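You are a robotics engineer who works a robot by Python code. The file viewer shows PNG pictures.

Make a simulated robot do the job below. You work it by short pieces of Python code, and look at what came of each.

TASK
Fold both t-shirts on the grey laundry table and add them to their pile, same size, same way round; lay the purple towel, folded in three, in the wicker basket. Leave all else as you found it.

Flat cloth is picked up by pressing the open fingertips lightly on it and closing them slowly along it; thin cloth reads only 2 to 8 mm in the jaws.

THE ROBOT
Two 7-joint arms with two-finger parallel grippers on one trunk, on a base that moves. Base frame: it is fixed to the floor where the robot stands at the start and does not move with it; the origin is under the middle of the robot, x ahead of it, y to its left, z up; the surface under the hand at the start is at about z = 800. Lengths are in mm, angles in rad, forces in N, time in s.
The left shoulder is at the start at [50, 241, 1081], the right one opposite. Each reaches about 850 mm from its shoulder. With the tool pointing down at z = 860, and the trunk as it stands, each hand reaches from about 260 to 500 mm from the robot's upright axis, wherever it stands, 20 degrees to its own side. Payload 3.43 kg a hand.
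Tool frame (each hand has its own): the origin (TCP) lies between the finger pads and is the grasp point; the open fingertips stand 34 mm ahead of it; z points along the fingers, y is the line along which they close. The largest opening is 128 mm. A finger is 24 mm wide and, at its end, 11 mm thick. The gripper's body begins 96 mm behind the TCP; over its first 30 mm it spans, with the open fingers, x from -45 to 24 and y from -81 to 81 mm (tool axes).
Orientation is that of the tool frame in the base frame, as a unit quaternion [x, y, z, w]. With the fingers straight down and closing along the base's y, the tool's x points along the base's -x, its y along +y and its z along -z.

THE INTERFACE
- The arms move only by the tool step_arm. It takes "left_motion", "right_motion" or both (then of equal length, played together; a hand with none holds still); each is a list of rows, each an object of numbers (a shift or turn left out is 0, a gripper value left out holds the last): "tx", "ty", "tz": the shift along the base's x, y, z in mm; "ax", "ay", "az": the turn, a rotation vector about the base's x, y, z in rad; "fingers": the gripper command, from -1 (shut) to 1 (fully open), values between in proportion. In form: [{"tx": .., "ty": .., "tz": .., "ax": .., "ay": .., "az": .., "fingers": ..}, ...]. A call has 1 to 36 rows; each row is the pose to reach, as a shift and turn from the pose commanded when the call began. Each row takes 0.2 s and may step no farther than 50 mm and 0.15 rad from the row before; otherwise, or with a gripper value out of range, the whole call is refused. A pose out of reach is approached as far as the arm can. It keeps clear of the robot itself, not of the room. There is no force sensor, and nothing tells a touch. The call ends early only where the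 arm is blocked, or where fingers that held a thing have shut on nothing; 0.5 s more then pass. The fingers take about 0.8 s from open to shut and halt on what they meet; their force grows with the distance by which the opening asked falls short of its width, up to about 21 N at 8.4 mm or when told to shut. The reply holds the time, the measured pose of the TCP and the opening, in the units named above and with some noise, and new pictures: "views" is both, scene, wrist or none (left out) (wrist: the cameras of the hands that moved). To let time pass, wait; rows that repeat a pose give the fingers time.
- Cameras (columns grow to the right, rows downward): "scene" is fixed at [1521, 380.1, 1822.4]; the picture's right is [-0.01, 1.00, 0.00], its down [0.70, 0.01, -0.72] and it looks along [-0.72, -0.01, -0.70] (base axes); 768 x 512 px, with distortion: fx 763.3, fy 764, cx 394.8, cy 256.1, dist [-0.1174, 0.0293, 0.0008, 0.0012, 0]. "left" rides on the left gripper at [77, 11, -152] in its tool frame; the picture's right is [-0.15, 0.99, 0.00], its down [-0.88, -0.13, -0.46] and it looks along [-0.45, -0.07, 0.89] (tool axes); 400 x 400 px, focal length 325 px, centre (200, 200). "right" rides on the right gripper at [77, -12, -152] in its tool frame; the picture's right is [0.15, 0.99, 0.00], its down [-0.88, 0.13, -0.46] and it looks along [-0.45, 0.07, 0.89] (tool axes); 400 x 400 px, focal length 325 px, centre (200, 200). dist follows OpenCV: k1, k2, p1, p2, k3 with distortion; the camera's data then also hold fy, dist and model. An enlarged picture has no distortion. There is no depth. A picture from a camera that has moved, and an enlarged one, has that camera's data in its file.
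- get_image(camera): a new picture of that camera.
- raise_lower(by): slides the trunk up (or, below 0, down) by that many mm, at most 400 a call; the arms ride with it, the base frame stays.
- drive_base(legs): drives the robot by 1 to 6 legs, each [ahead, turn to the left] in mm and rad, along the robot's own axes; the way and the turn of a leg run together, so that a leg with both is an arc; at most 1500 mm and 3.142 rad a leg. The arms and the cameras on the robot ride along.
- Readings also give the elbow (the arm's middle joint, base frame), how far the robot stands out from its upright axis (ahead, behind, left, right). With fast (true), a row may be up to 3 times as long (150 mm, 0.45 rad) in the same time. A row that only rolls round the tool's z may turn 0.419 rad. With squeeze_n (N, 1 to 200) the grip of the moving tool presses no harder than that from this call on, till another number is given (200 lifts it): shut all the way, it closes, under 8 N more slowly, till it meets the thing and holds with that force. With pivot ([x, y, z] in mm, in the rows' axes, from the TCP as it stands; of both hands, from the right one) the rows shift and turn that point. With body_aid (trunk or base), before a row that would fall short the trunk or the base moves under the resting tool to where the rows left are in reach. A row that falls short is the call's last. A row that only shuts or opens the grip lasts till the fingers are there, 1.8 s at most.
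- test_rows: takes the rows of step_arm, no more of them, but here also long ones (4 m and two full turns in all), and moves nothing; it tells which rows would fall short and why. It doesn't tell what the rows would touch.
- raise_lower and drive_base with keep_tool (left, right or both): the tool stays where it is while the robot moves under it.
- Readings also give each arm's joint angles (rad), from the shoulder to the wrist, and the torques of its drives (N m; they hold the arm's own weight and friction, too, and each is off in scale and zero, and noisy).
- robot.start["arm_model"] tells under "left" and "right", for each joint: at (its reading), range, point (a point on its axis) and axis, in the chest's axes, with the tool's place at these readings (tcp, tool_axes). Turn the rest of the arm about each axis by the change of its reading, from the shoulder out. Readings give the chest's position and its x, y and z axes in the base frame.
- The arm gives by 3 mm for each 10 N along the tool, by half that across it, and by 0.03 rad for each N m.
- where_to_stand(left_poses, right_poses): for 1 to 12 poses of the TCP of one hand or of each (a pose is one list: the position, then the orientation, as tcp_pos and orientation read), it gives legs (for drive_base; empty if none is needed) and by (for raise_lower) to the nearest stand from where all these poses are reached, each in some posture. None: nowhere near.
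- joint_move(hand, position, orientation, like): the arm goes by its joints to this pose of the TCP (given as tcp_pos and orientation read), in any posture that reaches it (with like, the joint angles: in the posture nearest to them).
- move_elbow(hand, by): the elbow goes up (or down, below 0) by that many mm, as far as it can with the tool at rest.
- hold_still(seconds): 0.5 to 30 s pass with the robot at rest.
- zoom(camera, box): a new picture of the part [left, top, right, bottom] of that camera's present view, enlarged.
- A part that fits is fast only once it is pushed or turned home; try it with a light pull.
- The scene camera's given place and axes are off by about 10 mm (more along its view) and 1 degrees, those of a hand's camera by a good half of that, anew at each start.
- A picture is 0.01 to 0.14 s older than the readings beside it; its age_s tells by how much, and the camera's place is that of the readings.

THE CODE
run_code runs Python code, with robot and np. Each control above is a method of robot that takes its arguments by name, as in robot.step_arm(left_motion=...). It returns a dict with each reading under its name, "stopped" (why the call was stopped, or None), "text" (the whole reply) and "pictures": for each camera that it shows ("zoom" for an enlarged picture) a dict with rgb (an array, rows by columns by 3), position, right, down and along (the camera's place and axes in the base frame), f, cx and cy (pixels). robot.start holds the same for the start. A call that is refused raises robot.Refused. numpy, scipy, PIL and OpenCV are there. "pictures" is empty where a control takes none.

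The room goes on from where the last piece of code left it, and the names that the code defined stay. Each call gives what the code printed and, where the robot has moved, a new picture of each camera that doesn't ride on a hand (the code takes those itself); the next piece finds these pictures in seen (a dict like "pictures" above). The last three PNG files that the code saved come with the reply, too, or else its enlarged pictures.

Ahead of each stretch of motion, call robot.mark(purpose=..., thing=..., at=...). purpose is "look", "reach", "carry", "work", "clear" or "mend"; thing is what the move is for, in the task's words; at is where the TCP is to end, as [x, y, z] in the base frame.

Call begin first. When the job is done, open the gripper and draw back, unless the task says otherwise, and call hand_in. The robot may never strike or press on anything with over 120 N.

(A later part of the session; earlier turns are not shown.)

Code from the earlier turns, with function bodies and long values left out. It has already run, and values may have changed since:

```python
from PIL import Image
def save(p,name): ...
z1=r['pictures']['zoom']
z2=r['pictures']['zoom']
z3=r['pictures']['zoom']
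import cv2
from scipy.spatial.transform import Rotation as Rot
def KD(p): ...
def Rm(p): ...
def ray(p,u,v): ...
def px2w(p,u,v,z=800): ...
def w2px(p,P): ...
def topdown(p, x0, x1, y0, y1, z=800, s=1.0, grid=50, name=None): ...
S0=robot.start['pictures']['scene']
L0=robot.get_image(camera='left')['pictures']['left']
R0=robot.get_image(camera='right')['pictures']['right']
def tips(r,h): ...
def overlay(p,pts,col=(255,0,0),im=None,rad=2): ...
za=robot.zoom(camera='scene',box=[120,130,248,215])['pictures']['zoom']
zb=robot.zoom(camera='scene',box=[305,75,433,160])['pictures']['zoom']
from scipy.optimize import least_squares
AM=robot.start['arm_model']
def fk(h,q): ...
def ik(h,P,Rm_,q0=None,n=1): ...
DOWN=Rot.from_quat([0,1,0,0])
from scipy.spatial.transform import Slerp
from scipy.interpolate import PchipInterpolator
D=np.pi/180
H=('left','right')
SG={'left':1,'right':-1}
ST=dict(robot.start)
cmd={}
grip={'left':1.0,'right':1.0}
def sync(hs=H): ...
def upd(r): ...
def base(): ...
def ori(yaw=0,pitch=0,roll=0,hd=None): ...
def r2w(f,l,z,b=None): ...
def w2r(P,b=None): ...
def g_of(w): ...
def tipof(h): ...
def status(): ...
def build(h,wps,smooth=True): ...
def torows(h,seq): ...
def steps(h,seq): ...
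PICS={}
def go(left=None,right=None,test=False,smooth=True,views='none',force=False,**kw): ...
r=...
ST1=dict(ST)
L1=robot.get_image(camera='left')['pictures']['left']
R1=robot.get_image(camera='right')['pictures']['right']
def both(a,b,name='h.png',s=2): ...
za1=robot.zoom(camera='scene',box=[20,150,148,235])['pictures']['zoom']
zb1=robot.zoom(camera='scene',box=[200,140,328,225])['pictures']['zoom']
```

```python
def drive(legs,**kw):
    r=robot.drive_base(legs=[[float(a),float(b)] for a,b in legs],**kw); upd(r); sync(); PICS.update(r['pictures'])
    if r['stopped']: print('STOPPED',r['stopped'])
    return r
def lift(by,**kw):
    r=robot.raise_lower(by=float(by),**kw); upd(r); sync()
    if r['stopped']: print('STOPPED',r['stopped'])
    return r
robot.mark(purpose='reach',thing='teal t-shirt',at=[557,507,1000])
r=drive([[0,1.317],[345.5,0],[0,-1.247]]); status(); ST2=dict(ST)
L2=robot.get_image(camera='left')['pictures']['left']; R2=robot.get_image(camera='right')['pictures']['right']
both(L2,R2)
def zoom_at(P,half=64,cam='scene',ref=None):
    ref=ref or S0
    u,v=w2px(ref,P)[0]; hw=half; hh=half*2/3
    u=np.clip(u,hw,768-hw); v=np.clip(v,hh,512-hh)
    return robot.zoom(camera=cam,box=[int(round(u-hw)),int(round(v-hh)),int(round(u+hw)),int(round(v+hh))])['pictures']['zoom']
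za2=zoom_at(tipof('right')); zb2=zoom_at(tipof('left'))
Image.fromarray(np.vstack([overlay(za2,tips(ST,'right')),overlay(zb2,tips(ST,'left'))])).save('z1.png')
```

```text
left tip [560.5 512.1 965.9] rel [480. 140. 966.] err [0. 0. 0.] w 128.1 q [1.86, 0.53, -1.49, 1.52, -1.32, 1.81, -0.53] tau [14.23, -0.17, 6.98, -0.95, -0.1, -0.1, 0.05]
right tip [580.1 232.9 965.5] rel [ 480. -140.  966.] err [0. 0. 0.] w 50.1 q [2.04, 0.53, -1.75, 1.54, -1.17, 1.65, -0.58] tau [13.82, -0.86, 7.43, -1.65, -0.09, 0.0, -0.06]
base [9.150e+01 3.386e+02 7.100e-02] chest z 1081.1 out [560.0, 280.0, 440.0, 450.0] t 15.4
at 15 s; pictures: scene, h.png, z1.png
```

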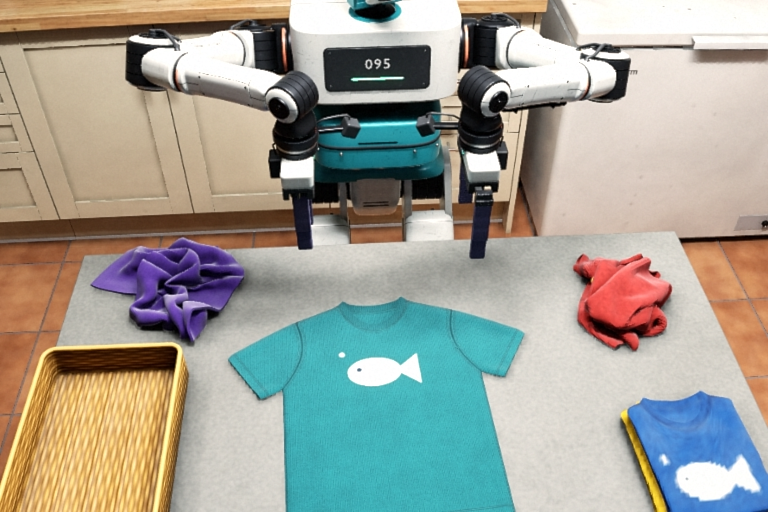

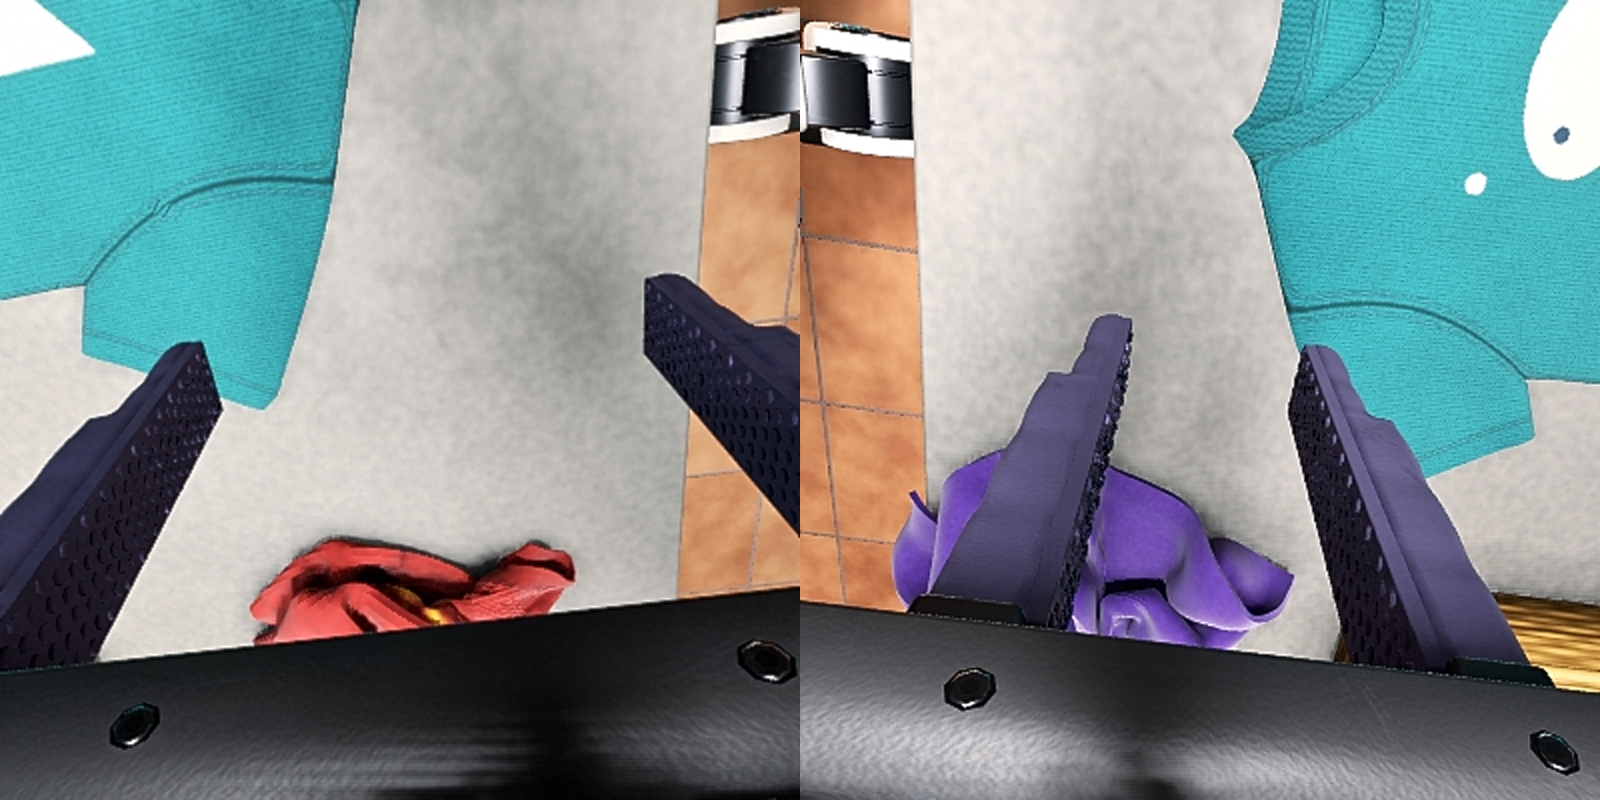

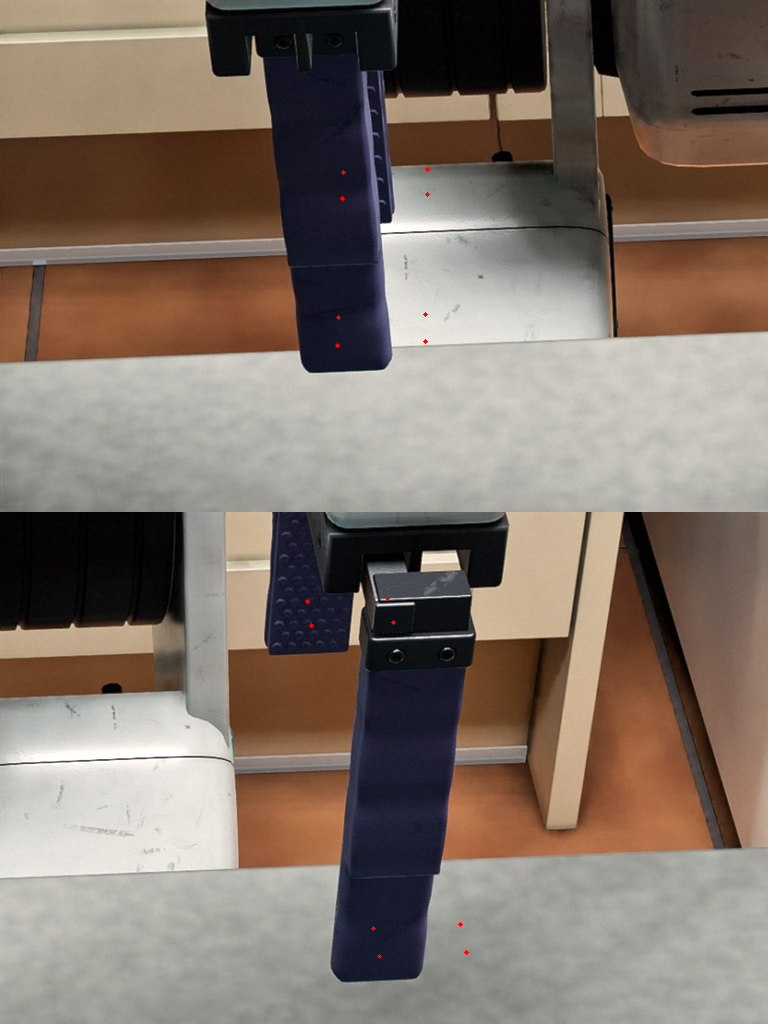

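```python
zs=robot.zoom(camera='scene',box=[200,272,560,512])['pictures']['zoom']
def corr(p,x):
    q=dict(p); R=Rm(p); Rn=(R.T@Rot.from_rotvec(x[:3]).as_matrix()).T
    q['right'],q['down'],q['along']=Rn; q['position']=np.array(p['position'])+R.T@np.array(x[3:6]); return q
def tpt(st,h,x,y): return np.array(st[h+'_tcp_pos'])+Rot.from_quat(st[h+'_orientation']).apply([x,y,34])
s0=robot.start
known=[('scene',za,tpt(s0,'right',-12,-64),(186,404)),('scene',za,tpt(s0,'right',12,-64),(202,357)),('scene',za,tpt(s0,'right',-12,64),(608,405)),
('scene',zb,tpt(s0,'left',-12,-64),(176,394)),('scene',zb,tpt(s0,'left',-12,64),(570,396)),
('scene',za1,tpt(ST1,'right',0,-25),(542,234.5)),('scene',zb1,tpt(ST1,'left',0,64),(383.5,209.5)),('scene',zb2,tpt(ST2,'left',0,64),(309,141.5)),
('scene',za2,tpt(ST2,'right',12,-25),(393,221)),
('left',L0,tpt(s0,'left',12,-64),(101.5,171)),('left',L0,tpt(s0,'left',-12,-64),(111,206)),('left',L0,tpt(s0,'left',12,64),(322.5,139)),('left',L0,tpt(s0,'left',-12,64),(322,178)),
('right',R0,tpt(s0,'right',12,-64),(98.5,149)),('right',R0,tpt(s0,'right',-12,-64),(100,189)),('right',R0,tpt(s0,'right',12,64),(314,182.5)),('right',R0,tpt(s0,'right',-12,64),(304.5,215)),
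('right',R1,tpt(ST1,'right',12,-25),(166,159)),('right',R1,tpt(ST1,'right',12,25),(251,173)),('right',R1,tpt(ST1,'right',-12,25),(244,207))]
rr=lambda u,v:((u-800)/2,v/2); ll=lambda u,v:(u/2,v/2)
feat={'colM':[('scene',zs,(306,62)),('right',R2,rr(1234,133)),('left',L1,ll(288,481))],
'colP':[('scene',zs,(429,51)),('left',L1,ll(338,603))],
'bub':[('scene',zs,(305.5,173.5)),('right',R2,rr(1475.5,184))],
'eye':[('scene',zs,(341.5,205)),('right',R2,rr(1561,135))],
'tail':[('scene',zs,(463,169)),('left',L2,ll(95,51))],
'seamM':[('scene',zs,(209,106)),('right',R2,rr(1290,310))],
'seamP':[('scene',zs,(533,78)),('left',L2,ll(333,181))],
'slMt':[('scene',zs,(65,184)),('right',R0,rr(1279,597))],
'slMb':[('scene',zs,(134,268)),('right',R2,rr(1534,437))],
'slPt':[('scene',zs,(689,129)),('left',L2,ll(265,409))],
'slPb':[('scene',zs,(647,219)),('left',L2,ll(83,353))],
'apM':[('scene',zs,(181,249)),('right',R2,rr(1526,377))],
'apP':[('scene',zs,(599,209)),('left',L2,ll(84,286))],
'tcorner':[('scene',z3,(55,131)),('right',R1,rr(1148,390))]}
edge=[('scene',z3,(760,101)),('scene',z2,(5,29)),('scene',z2,(515,10)),('scene',za2,(760,332)),('left',L0,ll(200,474)),('left',L0,ll(670,388)),('right',R0,rr(804,141)),('right',R0,rr(1596,210)),
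('left',L1,ll(475,4)),('left',L1,ll(556,608)),('left',L2,ll(717,4)),('left',L2,ll(677,592)),('right',R2,rr(912,4)),('right',R2,rr(926,480)),('scene',z3,(55,131))]
names=list(feat); CI={'scene':0,'left':1,'right':2}
def res(x):
    C={c:x[6*i:6*i+6] for c,i in CI.items()}; zt=x[18]; out=[]
    for c,p,P,uv in known: out+=list((w2px(corr(p,C[c]),P)[0]-uv)/(3 if c=='scene' else 1.5))
    for i,n in enumerate(names):
        P=np.r_[x[21+2*i:23+2*i],zt+(0 if n=='tcorner' else 3)]
        for c,p,uv in feat[n]: out+=list((w2px(corr(p,C[c]),P)[0]-uv)/(1.5 if c=='scene' else 1))
    for c,p,uv in edge:
        P=px2w(corr(p,C[c]),*uv,zt); out.append((P[0]-(x[19]+x[20]*P[1]))/1.5)
    for c in C: out+=list(C[c][:3]/(0.012 if c=='scene' else 0.008))+list(C[c][3:]/(10 if c=='scene' else 5))
    return np.array(out)
x0=np.r_[np.zeros(18),800,440,-0.068,np.concatenate([px2w(feat[n][0][1],*feat[n][0][2])[:2] for n in names])]
sol=least_squares(res,x0,loss='soft_l1',x_scale='jac'); x=sol.x
cov=np.linalg.inv(sol.jac.T@sol.jac)
CAL={c:x[6*i:6*i+6] for c,i in CI.items()}; ZT=x[18]; EDGE=x[19:21]
for c in CAL: print(c,(CAL[c][:3]/D).round(2),CAL[c][3:].round(1))
print('zt',ZT,np.sqrt(cov[18,18]),'edge',EDGE,'rms',np.sqrt(np.mean(sol.fun**2)),np.abs(sol.fun).max())
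F={n:x[21+2*i:23+2*i] for i,n in enumerate(names)}
for n in F: print(n,F[n].round(1))
def cs(p): return corr(p,CAL['scene'])
SC=cs(S0)
print('knee',[px2w(corr(L1,CAL['left']),334,50,z).round() for z in (250,350,450)],[px2w(corr(R1,CAL['right']),71,52,z).round() for z in (250,350,450)])
print('bar',[px2w(corr(L0,CAL['left']),110,163,z).round() for z in (150,250,350)], 'legs',px2w(corr(L0,CAL['left']),75,145,0).round(),px2w(corr(L0,CAL['left']),380,75,0).round())
```

```text
scene [0.28 0.67 0.11] [ -4.5  -1.1 -12.4]
left [-0.23 -0.01  0.08] [-6.2 -0.8 10.2]
right [ 0.29 -0.34 -0.52] [-2.8 -4.3  4.4]
zt 797.4102559130891 0.8377996352735481 edge [ 4.41761583e+02 -6.58613636e-02] rms 0.556057963967046 2.048909957311174
colM [579.8 287.5]
colP [567.1 394.4]
bub [705. 292.]
eye [736.7 322.8]
tail [700.3 421.1]
seamM [632.2 206.4]
seamP [597.8 486.1]
slMt [715.6  96.7]
slMb [799.2 163. ]
slPt [654.6 613.5]
slPb [750.6 568.6]
apM [778.7 197.8]
apP [739.3 530.6]
tcorner [ 457.7 -234.1]
knee [array([147., 154., 250.]), array([184., 144., 350.]), array([221., 134., 450.])] [array([ 145., -148.,  250.]), array([ 180., -138.,  350.]), array([ 216., -129.,  450.])]
bar [array([552., -14., 150.]), array([518.,  21., 250.]), array([485.,  56., 350.])] legs [ 516. -173.    0.] [433. 898.   0.]
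at 15 s; pictures: 036_zoom.png
```

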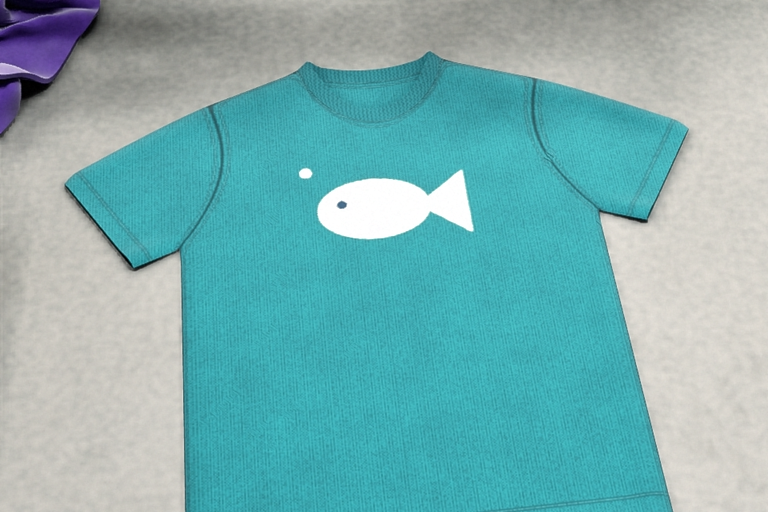

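```python
C0=(F['colM']+F['colP'])/2; bdir=F['slPt']-F['slMt']; bdir/=np.linalg.norm(bdir); adir=np.array([bdir[1],-bdir[0]])
print('axis deg',np.arctan2(adir[1],adir[0])/D,C0)
for n in F: print(n,round((F[n]-C0)@adir,1),round((F[n]-C0)@bdir,1))
for n,uv in dict(hemst=(668,493),side=(672,510),sideM=(185,510)).items():
    P=px2w(cs(zs),*uv,ZT+3)[:2]; print(n,round((P-C0)@adir,1),round((P-C0)@bdir,1))
zp=robot.zoom(camera='scene',box=[588,384,768,512])['pictures']['zoom']
topdown(cs(zp),770,1060,700,1000,z=830,s=3,name='top.png')
for z in (815,830,845):
    print(z,{n:px2w(cs(z1),*uv,z)[:2].round().tolist() for n,uv in dict(c1=(357,143),c2=(540,125),s1=(308,180),s2=(637,150),b1=(452,510),r=(768,400),far=(730,508)).items()}, 'collar w',np.linalg.norm(px2w(cs(z1),357,143,z)-px2w(cs(z1),540,125,z)).round(1))
```

```text
axis deg 6.731068636981329 [573.44560602 340.93649962]
colM -0.0 -53.8
colP 0.0 53.8
bub 124.9 -64.0
eye 160.0 -37.2
tail 135.4 64.8
seamM 42.6 -140.5
seamP 41.2 141.4
slMt 112.5 -259.2
slMb 203.3 -203.1
slPt 112.5 261.1
slPb 202.6 205.3
apM 187.1 -166.2
apP 187.0 169.0
tcorner -182.3 -557.5
hemst 434.5 167.3
side 447.2 167.1
sideM 408.7 -166.1
815 {'c1': [805.0, 789.0], 'c2': [793.0, 890.0], 's1': [829.0, 757.0], 's2': [809.0, 937.0], 'b1': [1012.0, 784.0], 'r': [955.0, 953.0], 'far': [1011.0, 915.0]} collar w 102.0
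830 {'c1': [816.0, 783.0], 'c2': [804.0, 883.0], 's1': [839.0, 752.0], 's2': [820.0, 929.0], 'b1': [1020.0, 778.0], 'r': [964.0, 945.0], 'far': [1019.0, 907.0]} collar w 100.5
845 {'c1': [826.0, 777.0], 'c2': [815.0, 875.0], 's1': [849.0, 746.0], 's2': [830.0, 921.0], 'b1': [1028.0, 772.0], 'r': [972.0, 936.0], 'far': [1026.0, 899.0]} collar w 99.0
at 15 s; pictures: top.png
```

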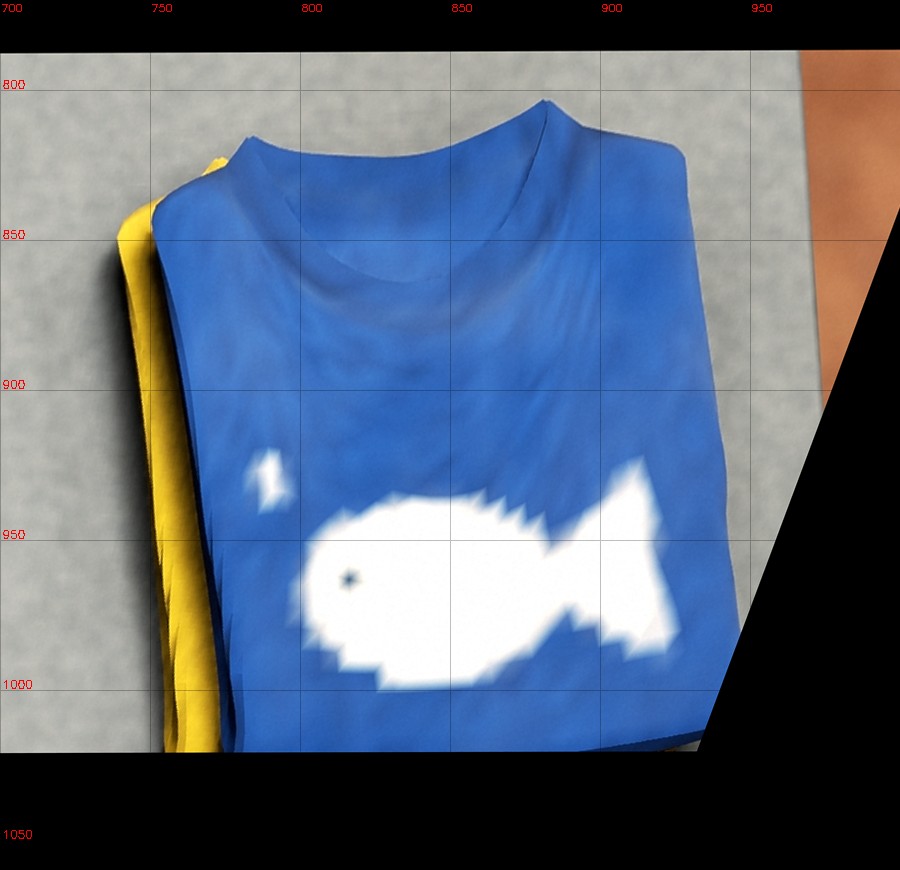

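```python
np.set_printoptions(suppress=True)
def ab(a,b,z): return np.r_[C0+a*adir+b*bdir,z]
hs=np.arctan2(adir[1],adir[0])
robot.mark(purpose='reach',thing='teal t-shirt',at=(ab(60,118,834)).round().tolist())
go(left=[(5,ab(60,118,835),ori(90,hd=hs),44),(3,ab(60,118,805),None,None)],right=[(5,ab(60,-118,835),ori(-90,hd=hs),44),(3,ab(60,-118,805),None,None)])
status()
for z in (802,799.5):
    go(left=[(1,ab(60,118,z),None,None)],right=[(1,ab(60,-118,z),None,None)]); status()
def hands(name='h.png'):
    global LP,RP
    LP=robot.get_image(camera='left')['pictures']['left']; RP=robot.get_image(camera='right')['pictures']['right']; both(LP,RP,name)
hands()
```

```text
left tip [619.3 465.1 805. ] rel [535.  89. 805.] err [-0.  0. -0.] w 43.6 q [1.59, 0.34, -1.62, 1.31, -1.54, 1.53, -0.56] tau [15.8, 0.57, 6.98, 0.14, -0.16, -0.15, 0.08]
right tip [646.7 231.  804.8] rel [ 546. -147.  805.] err [-0.2  0.3 -0.2] w 44.1 q [1.74, 0.44, -1.87, 1.33, -1.36, 1.39, -0.77] tau [16.01, -0.57, 6.86, -0.54, -0.07, -0.1, 0.0]
base [ 91.5   338.6     0.071] chest z 1081.1 out [610.0, 280.0, 390.0, 430.0] t 17.4
left tip [619.3 465.1 802.6] rel [535.  89. 803.] err [-0.   0.   0.6] w 43.6 q [1.58, 0.34, -1.62, 1.31, -1.54, 1.52, -0.56] tau [15.85, 0.4, 6.45, 0.5, -0.07, -0.04, 0.12]
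right tip [646.7 231.  802.8] rel [ 546. -147.  803.] err [-0.2  0.2  0.8] w 44.1 q [1.74, 0.44, -1.87, 1.33, -1.37, 1.39, -0.77] tau [15.66, -1.24, 6.75, -0.64, -0.1, -0.06, 0.0]
base [ 91.5   338.6     0.071] chest z 1081.1 out [610.0, 280.0, 390.0, 430.0] t 17.9
left tip [619.3 465.1 802.2] rel [535.  89. 802.] err [-0.1  0.   2.7] w 43.6 q [1.58, 0.34, -1.62, 1.31, -1.55, 1.52, -0.56] tau [13.73, 0.14, 5.42, 0.37, -0.02, -0.21, 0.13]
right tip [646.7 231.1 802.1] rel [ 546. -147.  802.] err [-0.3  0.3  2.6] w 43.9 q [1.74, 0.44, -1.87, 1.33, -1.37, 1.38, -0.77] tau [14.03, -1.01, 5.93, -0.34, -0.02, -0.22, 0.01]
base [ 91.5   338.6     0.071] chest z 1081.2 out [610.0, 280.0, 390.0, 430.0] t 18.3
at 18 s; pictures: scene, h.png
```

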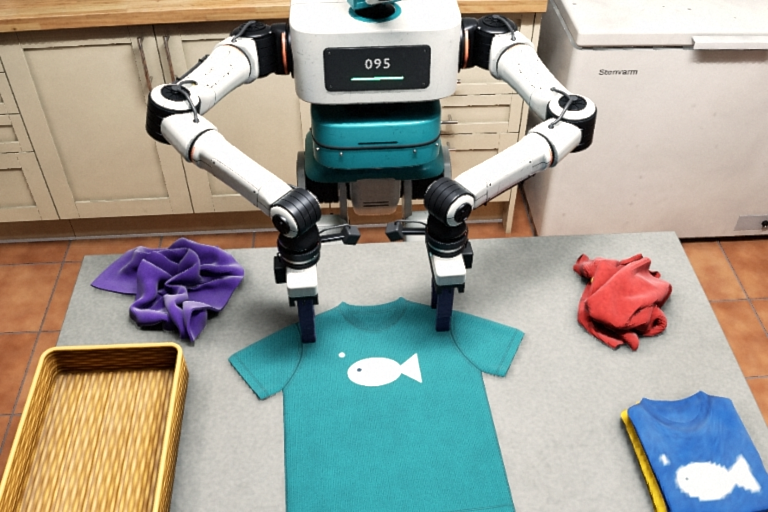

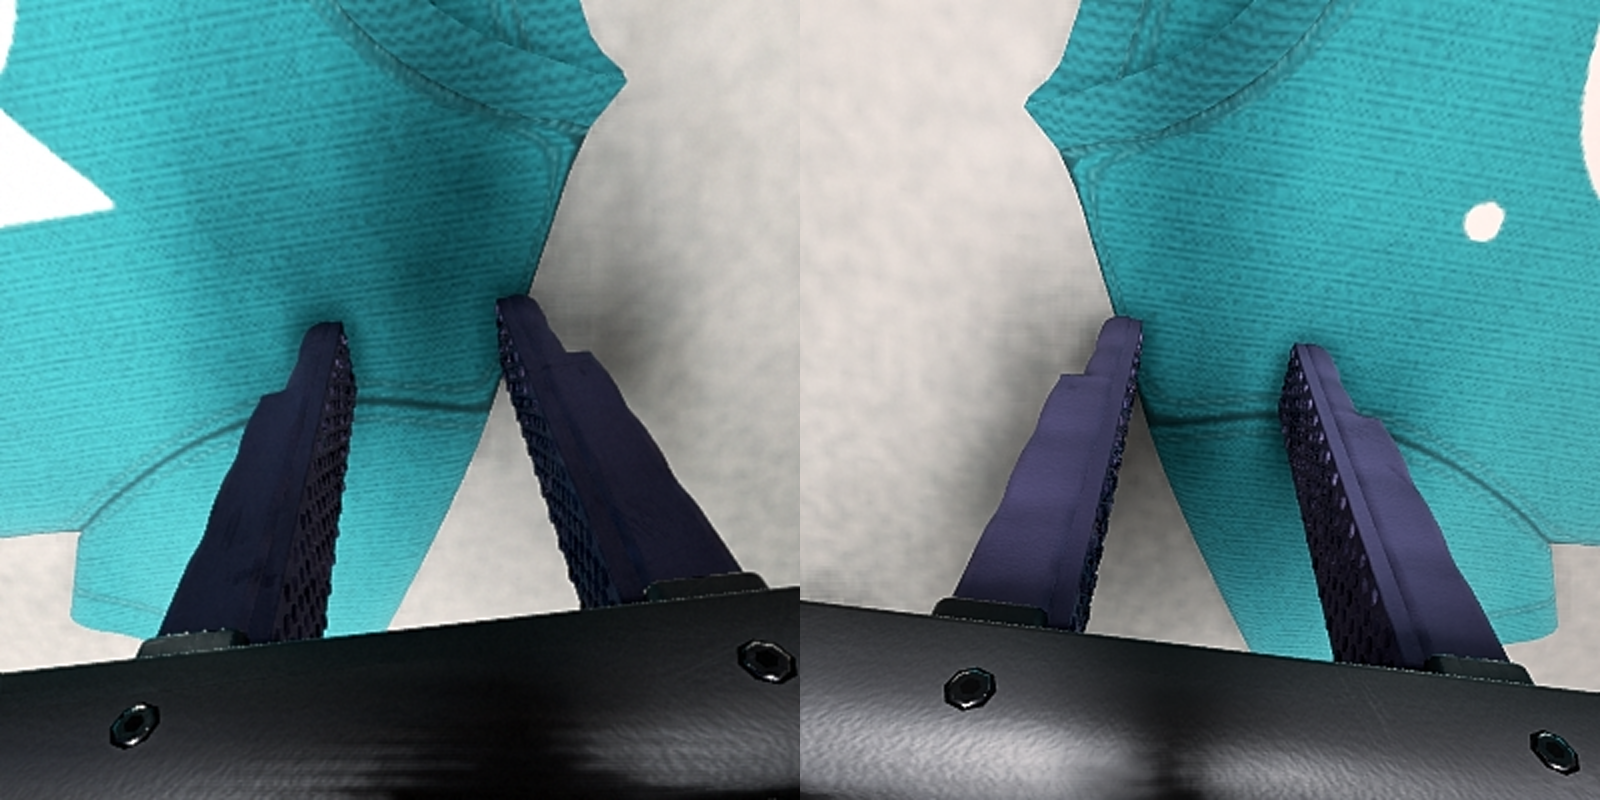

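```python
go(left=[(6,None,None,0)],right=[(6,None,None,0)]); status(); hands()
```

```text
left tip [619.2 464.5 802.3] rel [535.  88. 802.] err [-0.2 -0.6  2.8] w 7.5 q [1.58, 0.34, -1.62, 1.31, -1.55, 1.52, -0.55] tau [13.52, 0.27, 4.96, -0.06, -0.11, 0.41, 0.1]
right tip [647.1 231.3 802.3] rel [ 547. -146.  802.] err [0.  0.3 2.8] w 5.1 q [1.74, 0.44, -1.87, 1.33, -1.37, 1.38, -0.77] tau [14.17, -0.67, 5.55, -0.63, -0.17, 0.06, -0.01]
base [ 91.5   338.6     0.071] chest z 1081.1 out [610.0, 280.0, 390.0, 430.0] t 25.7
at 26 s; pictures: scene, h.png
```

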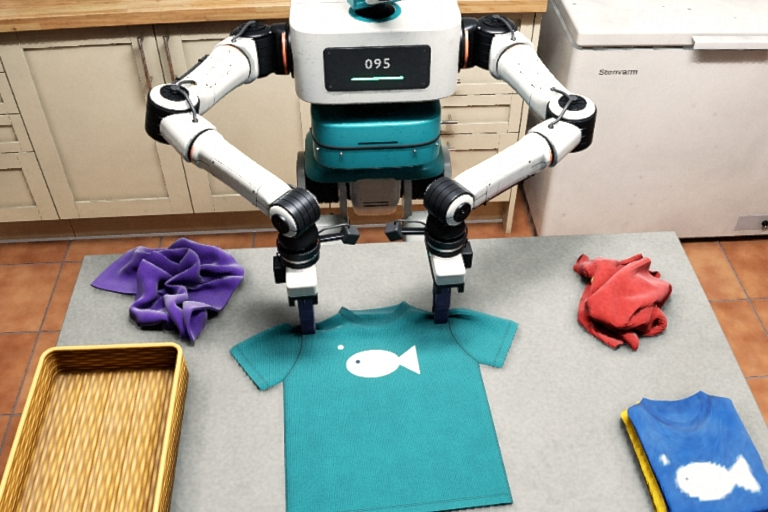

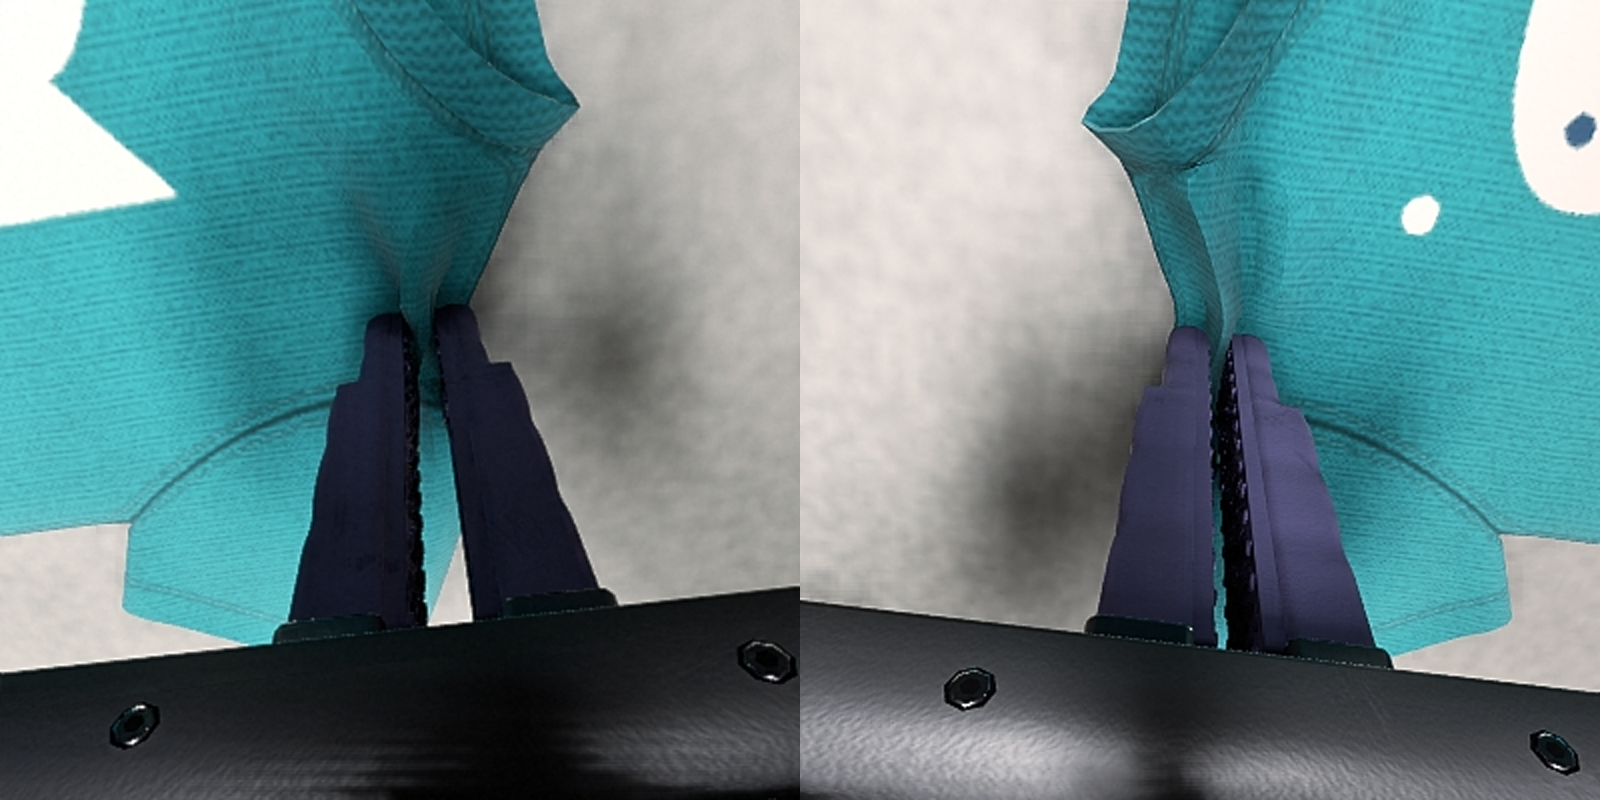

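```python
print('edge rel',w2r([EDGE[0]+EDGE[1]*340,340,800]))
def sym(n,f,half,z,pitch=0,roll=0,w=None,c=0,yaw=90):
    return {h:(n,r2w(f,c+SG[h]*half,z),ori(SG[h]*yaw,pitch,-SG[h]*roll),w) for h in H}
def two(*ws,**kw): return go(left=[w['left'] for w in ws],right=[w['right'] for w in ws],**kw)
for f,pitch,roll in ((330,0,0),(330,20,20),(330,30,30),(330,0,40),(330,0,60),(330,20,50),(380,40,20),(380,30,30)):
    print(f,pitch,roll); two(sym(5,500,118,950,pitch/3,roll/3,c=-15),sym(9,f,118,1195,pitch,roll,c=15),test=True)
```

```text
edge rel [327.14198994 -21.86265326 800.        ]
330 0 0
TEST n 14 {'left': (np.float64(36.5), 0.009), 'right': (np.float64(35.6), 0.009)} every row is in reach
330 20 20
TEST n 14 {'left': (np.float64(36.7), 0.037), 'right': (np.float64(35.6), 0.037)} every row is in reach
330 30 30
TEST n 14 {'left': (np.float64(36.4), 0.055), 'right': (np.float64(35.2), 0.055)} every row is in reach
330 0 40
TEST n 14 {'left': (np.float64(35.9), 0.052), 'right': (np.float64(34.7), 0.052)} every row is in reach
330 0 60
TEST n 14 {'left': (np.float64(35.2), 0.078), 'right': (np.float64(33.9), 0.078)} every row is in reach
330 20 50
TEST n 14 {'left': (np.float64(35.6), 0.069), 'right': (np.float64(34.3), 0.069)} every row is in reach
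380 40 20
TEST n 14 {'left': (np.float64(31.9), 0.058), 'right': (np.float64(32.5), 0.058)} every row is in reach
380 30 30
TEST n 14 {'left': (np.float64(31.9), 0.055), 'right': (np.float64(32.3), 0.055)} every row is in reach
at 26 s; pictures: scene
```

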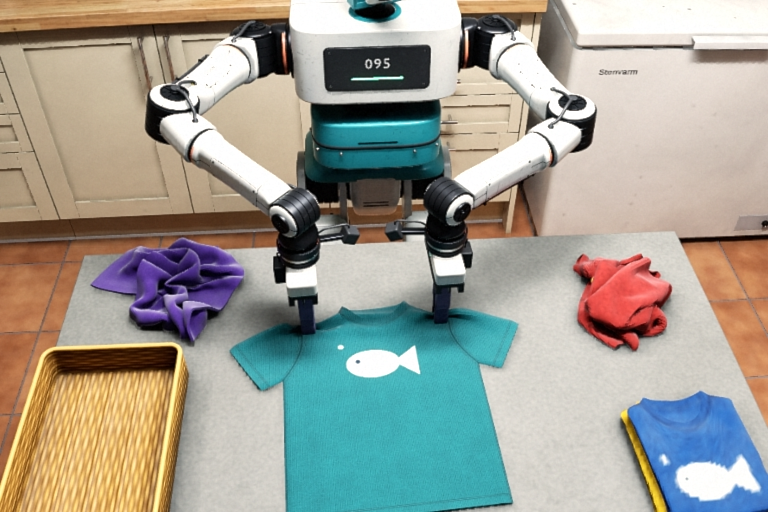

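```python
robot.mark(purpose='work',thing='teal t-shirt',at=r2w(335,133,1229).round().tolist())
two(sym(5,505,118,950,5,0,c=-15),sym(6,385,119,1130,12,0,c=8),sym(4,345,119,1195,15,0,c=15)); status()
z=robot.zoom(camera='scene',box=[220,60,540,273])['pictures']['zoom']; save(z,'z1.png'); hands()
```

```text
left tip [ 426.   496.2 1194.9] rel [ 345.  133. 1195.] err [-0.  -0.6 -0. ] w 3.8 q [2.59, 0.55, -1.55, 1.62, -0.88, 1.92, -0.37] tau [7.47, -1.29, 4.12, -4.32, -0.44, 0.02, 0.07]
right tip [ 443.   259.6 1195.1] rel [ 345. -104. 1195.] err [0.1 0.2 0.2] w 4.9 q [2.58, 0.47, -1.54, 1.58, -0.87, 1.9, -0.33] tau [8.23, -0.8, 4.56, -3.95, -0.37, 0.04, -0.05]
base [ 91.5   338.6     0.071] chest z 1081.4 out [370.0, 280.0, 450.0, 420.0] t 29.2
at 30 s; pictures: scene, z1.png, h.png
```

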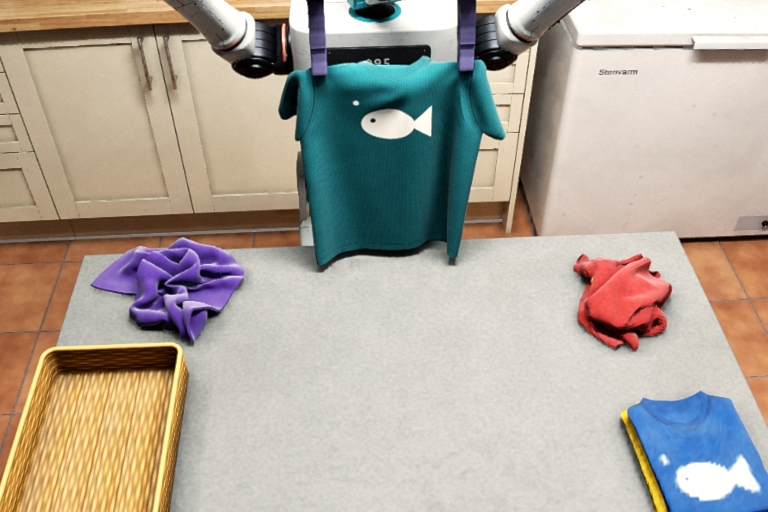

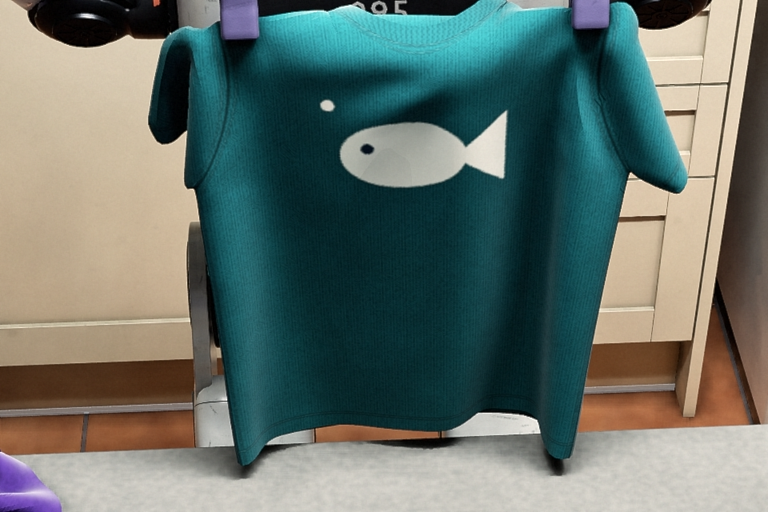

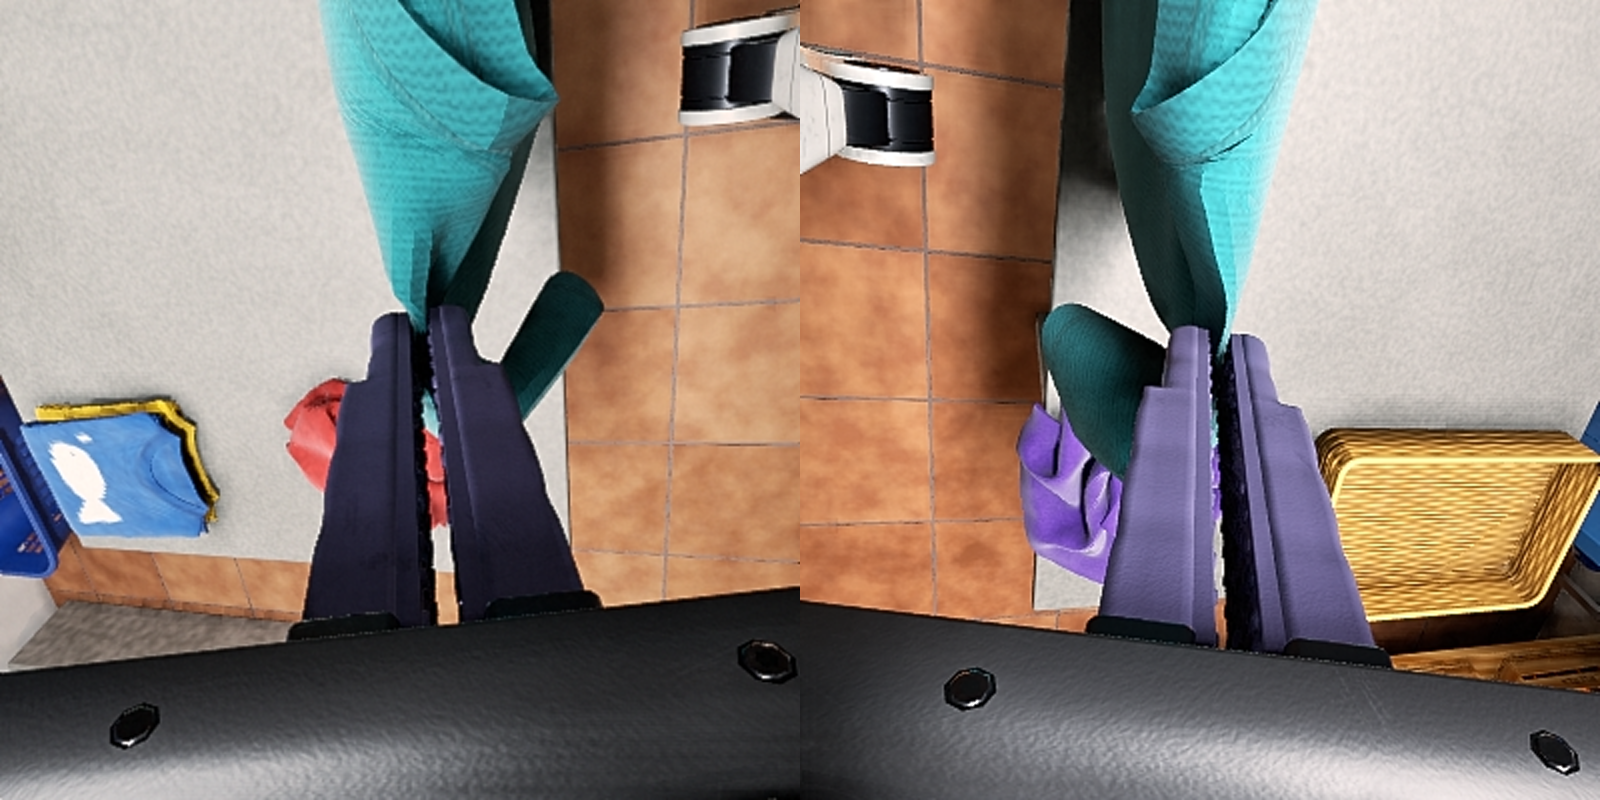

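```python
LH,RH=LP,RP
zl=robot.zoom(camera='left',box=[0,170,140,310])['pictures']['zoom']; zr=robot.zoom(camera='right',box=[240,180,400,340])['pictures']['zoom']
both(zl,zr,'z1.png',2)
def cl(p): return corr(p,CAL['left'])
def cr(p): return corr(p,CAL['right'])
def tri(*obs):
    A=np.zeros((3,3)); b=np.zeros(3)
    for p,uv in obs:
        r=ray(p,*uv); M=np.eye(3)-np.outer(r,r); A+=M; b+=M@np.array(p['position'])
    P=np.linalg.solve(A,b); return P,[np.linalg.norm(np.cross(P-p['position'],ray(p,*uv))).round(1) for p,uv in obs]
print(zl['rgb'].shape)
```

```text
(400, 400, 3)
at 32 s; pictures: z1.png
```

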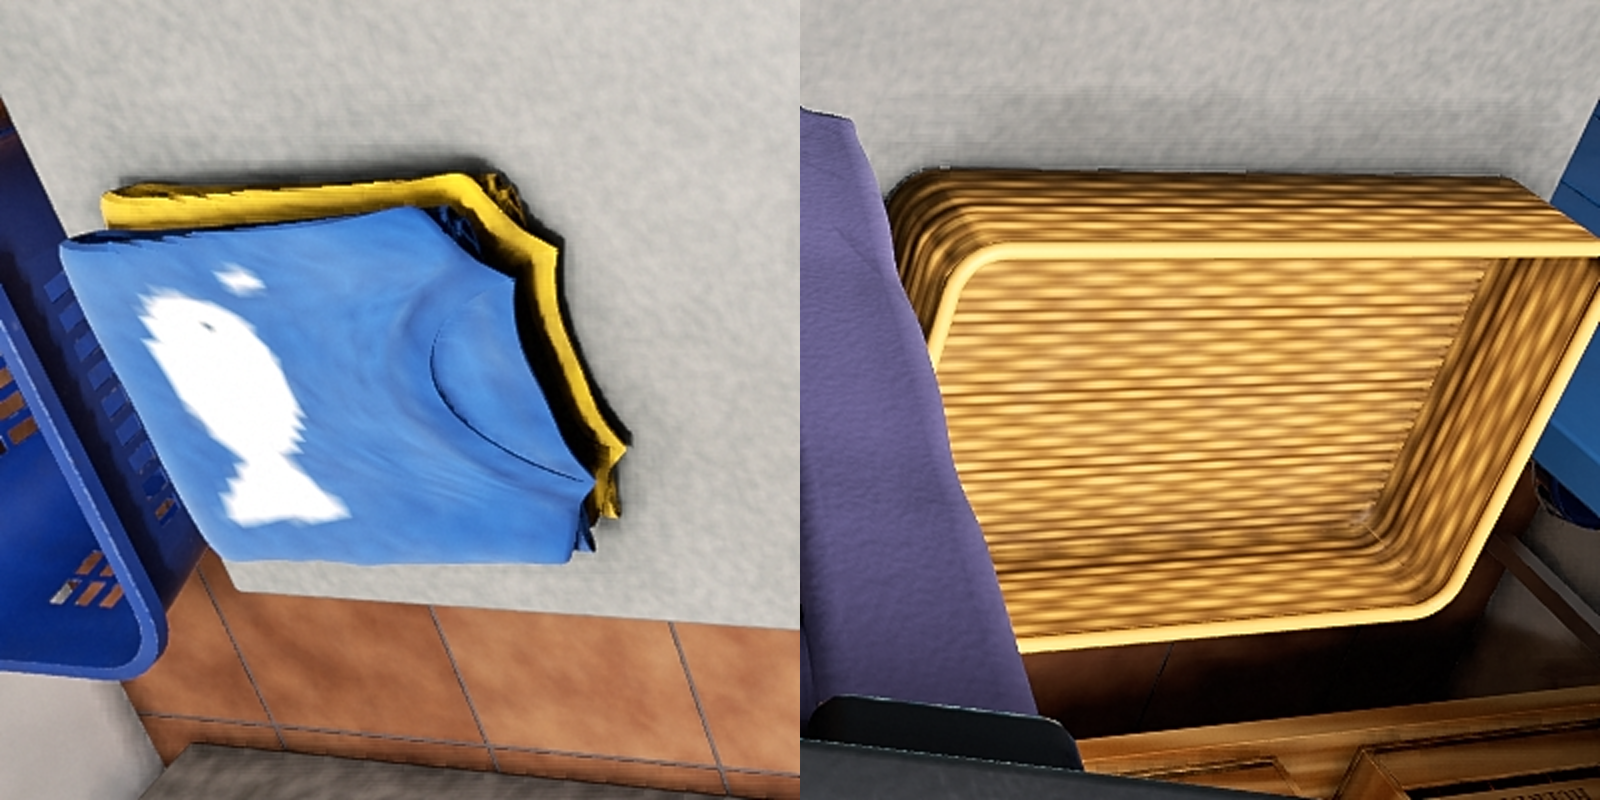

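```python
for n,a,b in (('colM',(357,143),(515,280)),('colP',(540,125),(595,483)),('eye',(501,399),(208,325)),('tail',(675,327),(347,513)),('shP',(638,152),(570,562)),('shM',(308,182),(400,209))):
    print(n,tri((cs(z1),a),(cl(zl),ll(*b))))
for n,b in (('farM',(61,248)),('farP',(215,558))): print(n,px2w(cl(zl),*ll(*b),835).round())
print('table far',px2w(cl(zl),*ll(238,591),800).round(),px2w(cl(zl),*ll(2,100),800).round(),px2w(cr(zr),*rr(1552,198),800).round())
zbk=robot.zoom(camera='scene',box=[0,332,270,512])['pictures']['zoom']; save(zbk,'z1.png')
for z in (860,880,900):
    print(z,[px2w(cr(zr),*rr(*b),z).round().tolist() for b in ((1020,249),(1590,250),(1020,645),(1400,612),(1470,555),(1590,295),(945,320))])
    print(z,[px2w(SC,*b,z).round().tolist() for b in ((177,365),(160,505),(110,346),(42,362),(5,480))])
print([px2w(cr(zr),*rr(*b),803).round().tolist() for b in ((940,168),(1505,178),(1365,525),(1480,265))])
```

```text
colM (array([813.57719926, 784.73327026, 827.41324456]), [np.float64(0.8), np.float64(0.8)])
colP (array([802.29183751, 884.26479925, 828.27193826]), [np.float64(0.7), np.float64(0.7)])
eye (array([966.08682633, 814.90762908, 834.82786173]), [np.float64(0.4), np.float64(0.4)])
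tail (array([928.0212837 , 910.28292473, 836.24623205]), [np.float64(0.1), np.float64(0.1)])
shP (array([822.88857501, 927.41301256, 832.6018285 ]), [np.float64(0.2), np.float64(0.2)])
shM (array([846.77423788, 748.12023556, 839.54099203]), [np.float64(0.1), np.float64(0.1)])
farM [1028.  782.  835.]
farP [1014.  949.  835.]
table far [1050. 1004.  800.] [1069.  731.  800.] [1110.   44.  800.]
860 [[766.0, 30.0, 860.0], [1072.0, 49.0, 860.0], [853.0, -198.0, 860.0], [1083.0, -182.0, 860.0], [1108.0, -142.0, 860.0], [1088.0, 24.0, 860.0], [743.0, -8.0, 860.0]]
860 [[776.0, 32.0, 860.0], [1022.0, 55.0, 860.0], [738.0, -89.0, 860.0], [774.0, -195.0, 860.0], [991.0, -182.0, 860.0]]
880 [[750.0, 42.0, 880.0], [1044.0, 60.0, 880.0], [834.0, -177.0, 880.0], [1055.0, -161.0, 880.0], [1079.0, -123.0, 880.0], [1060.0, 36.0, 880.0], [728.0, 6.0, 880.0]]
880 [[791.0, 39.0, 880.0], [1032.0, 62.0, 880.0], [755.0, -80.0, 880.0], [790.0, -184.0, 880.0], [1002.0, -170.0, 880.0]]
900 [[735.0, 54.0, 900.0], [1017.0, 71.0, 900.0], [815.0, -156.0, 900.0], [1027.0, -141.0, 900.0], [1050.0, -104.0, 900.0], [1031.0, 48.0, 900.0], [714.0, 19.0, 900.0]]
900 [[807.0, 46.0, 900.0], [1043.0, 69.0, 900.0], [771.0, -70.0, 900.0], [805.0, -172.0, 900.0], [1013.0, -159.0, 900.0]]
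[[753.0, 35.0, 803.0], [1069.0, 54.0, 803.0], [1101.0, -172.0, 803.0], [1083.0, 3.0, 803.0]]
at 32 s; pictures: z1.png
```

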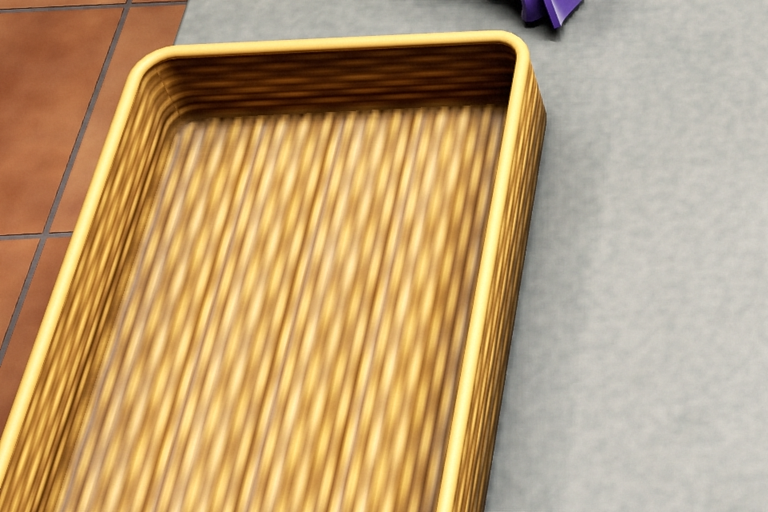

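```python
two(sym(3,285,119,1190,10,0,c=15),sym(7,258,119,940,0,0,c=15),sym(4,350,119,885,0,0,c=15),sym(8,615,119,850,0,0,c=15),test=True)
# later side fold poses, relative to the robot
for fh in (250,270,300):
  for yr in (0,-30,-60):
    print(fh,yr,end=' ')
    go(left=[(8,r2w(400,200,950),ori(45),None),(8,r2w(fh+280,245,802),ori(0),None),(8,r2w(fh+280,-45,810),ori(0),None)],
       right=[(8,r2w(350,-50,950),ori(-45),None),(8,r2w(fh,165,802),ori(yr),None),(8,r2w(fh,45,810),ori(yr),None)],test=True)
```

```text
TEST n 22 {'left': (np.float64(47.9), 0.029), 'right': (np.float64(47.9), 0.029)} every row is in reach
250 0 TEST n 24 {'left': (np.float64(56.6), 0.103), 'right': (np.float64(47.9), 0.103)} right hand would fall short: row 15, 16, 17, 18 (row 15: the arm would meet the robot's body; short by 6.0 mm and 0.017 rad; another posture of the arm reaches the last pose; with body_aid the robot looks for a place from which the rows are in reach)
250 -30 TEST n 24 {'left': (np.float64(56.6), 0.103), 'right': (np.float64(47.9), 0.103)} right hand would fall short: row 15, 16, 17, 18, 19 (row 15: the arm would meet the robot's body; short by 9.0 mm and 0.017 rad; another posture of the arm reaches the last pose; with body_aid the robot looks for a place from which the rows are in reach)
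250 -60 TEST n 24 {'left': (np.float64(56.6), 0.103), 'right': (np.float64(47.9), 0.103)} right hand would fall short: row 16, 17, 18 (row 16: the arm would meet the robot's body; short by 10.0 mm and 0.035 rad; another posture of the arm reaches the last pose; with body_aid the robot looks for a place from which the rows are in reach)
270 0 TEST n 24 {'left': (np.float64(56.7), 0.103), 'right': (np.float64(46.6), 0.103)} right hand would fall short: row 16 (row 16: the arm would meet the robot's body; short by 9.0 mm and 0.087 rad; another posture of the arm reaches the last pose; with body_aid the robot looks for a place from which the rows are in reach)
270 -30 TEST n 24 {'left': (np.float64(56.7), 0.103), 'right': (np.float64(46.6), 0.103)} right hand would fall short: row 15 (row 15: the arm would meet the robot's body; short by 3.0 mm and 0.0 rad; another posture of the arm reaches the last pose; with body_aid the robot looks for a place from which the rows are in reach)
270 -60 TEST n 24 {'left': (np.float64(56.7), 0.103), 'right': (np.float64(46.6), 0.103)} right hand would fall short: row 15 (row 15: the arm would meet the robot's body; short by 7.0 mm and 0.017 rad; another posture of the arm reaches the last pose; with body_aid the robot looks for a place from which the rows are in reach)
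300 0 TEST n 24 {'left': (np.float64(56.8), 0.103), 'right': (np.float64(45.2), 0.103)} every row is in reach
300 -30 TEST n 24 {'left': (np.float64(56.8), 0.103), 'right': (np.float64(45.2), 0.103)} every row is in reach
300 -60 TEST n 24 {'left': (np.float64(56.8), 0.103), 'right': (np.float64(45.2), 0.103)} every row is in reach
at 32 s; pictures: scene
```

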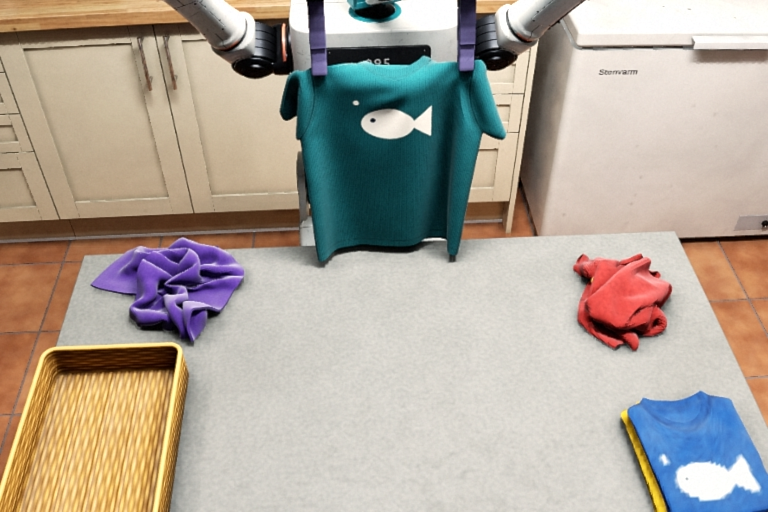

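```python
robot.mark(purpose='work',thing='teal t-shirt',at=r2w(570,133,890).round().tolist())
two(sym(4,275,119,1185,10,0,c=15),sym(8,258,119,940,0,0,c=15),sym(4,350,119,880,0,0,c=15),sym(8,570,119,850,0,0,c=15)); status()
z=robot.zoom(camera='scene',box=[200,170,560,410])['pictures']['zoom']; save(z,'z1.png'); hands()
```

```text
TEST n 24 {'left': (np.float64(40.4), 0.022), 'right': (np.float64(40.4), 0.022)} left hand would fall short: row 3, 4, 5, 6, 7, 8, 9, 10, 11 (row 3: the arm would meet the robot's body; short by 4.0 mm and 0.0 rad; another posture of the arm reaches the last pose; with body_aid the robot looks for a place from which the rows are in reach)
Traceback (most recent call last):
  File "code19", line 3, in <module>
    two(sym(4,275,119,1185,10,0,c=15),sym(8,258,119,940,0,0,c=15),sym(4,350,119,880,0,0,c=15),sym(8,570,119,850,0,0,c=15)); status()
    ~~~^^^^^^^^^^^^^^^^^^^^^^^^^^^^^^^^^^^^^^^^^^^^^^^^^^^^^^^^^^^^^^^^^^^^^^^^^^^^^^^^^^^^^^^^^^^^^^^^^^^^^^^^^^^^^^^^^^^
  File "code14", line 5, in two
    def two(*ws,**kw): return go(left=[w['left'] for w in ws],right=[w['right'] for w in ws],**kw)
                              ~~^^^^^^^^^^^^^^^^^^^^^^^^^^^^^^^^^^^^^^^^^^^^^^^^^^^^^^^^^^^^^^^^^^
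  File "code7", line 58, in go
    if not test: raise RuntimeError('would fall short')
                 ^^^^^^^^^^^^^^^^^^^^^^^^^^^^^^^^^^^^^^
RuntimeError: would fall short
at 32 s; pictures: scene
```

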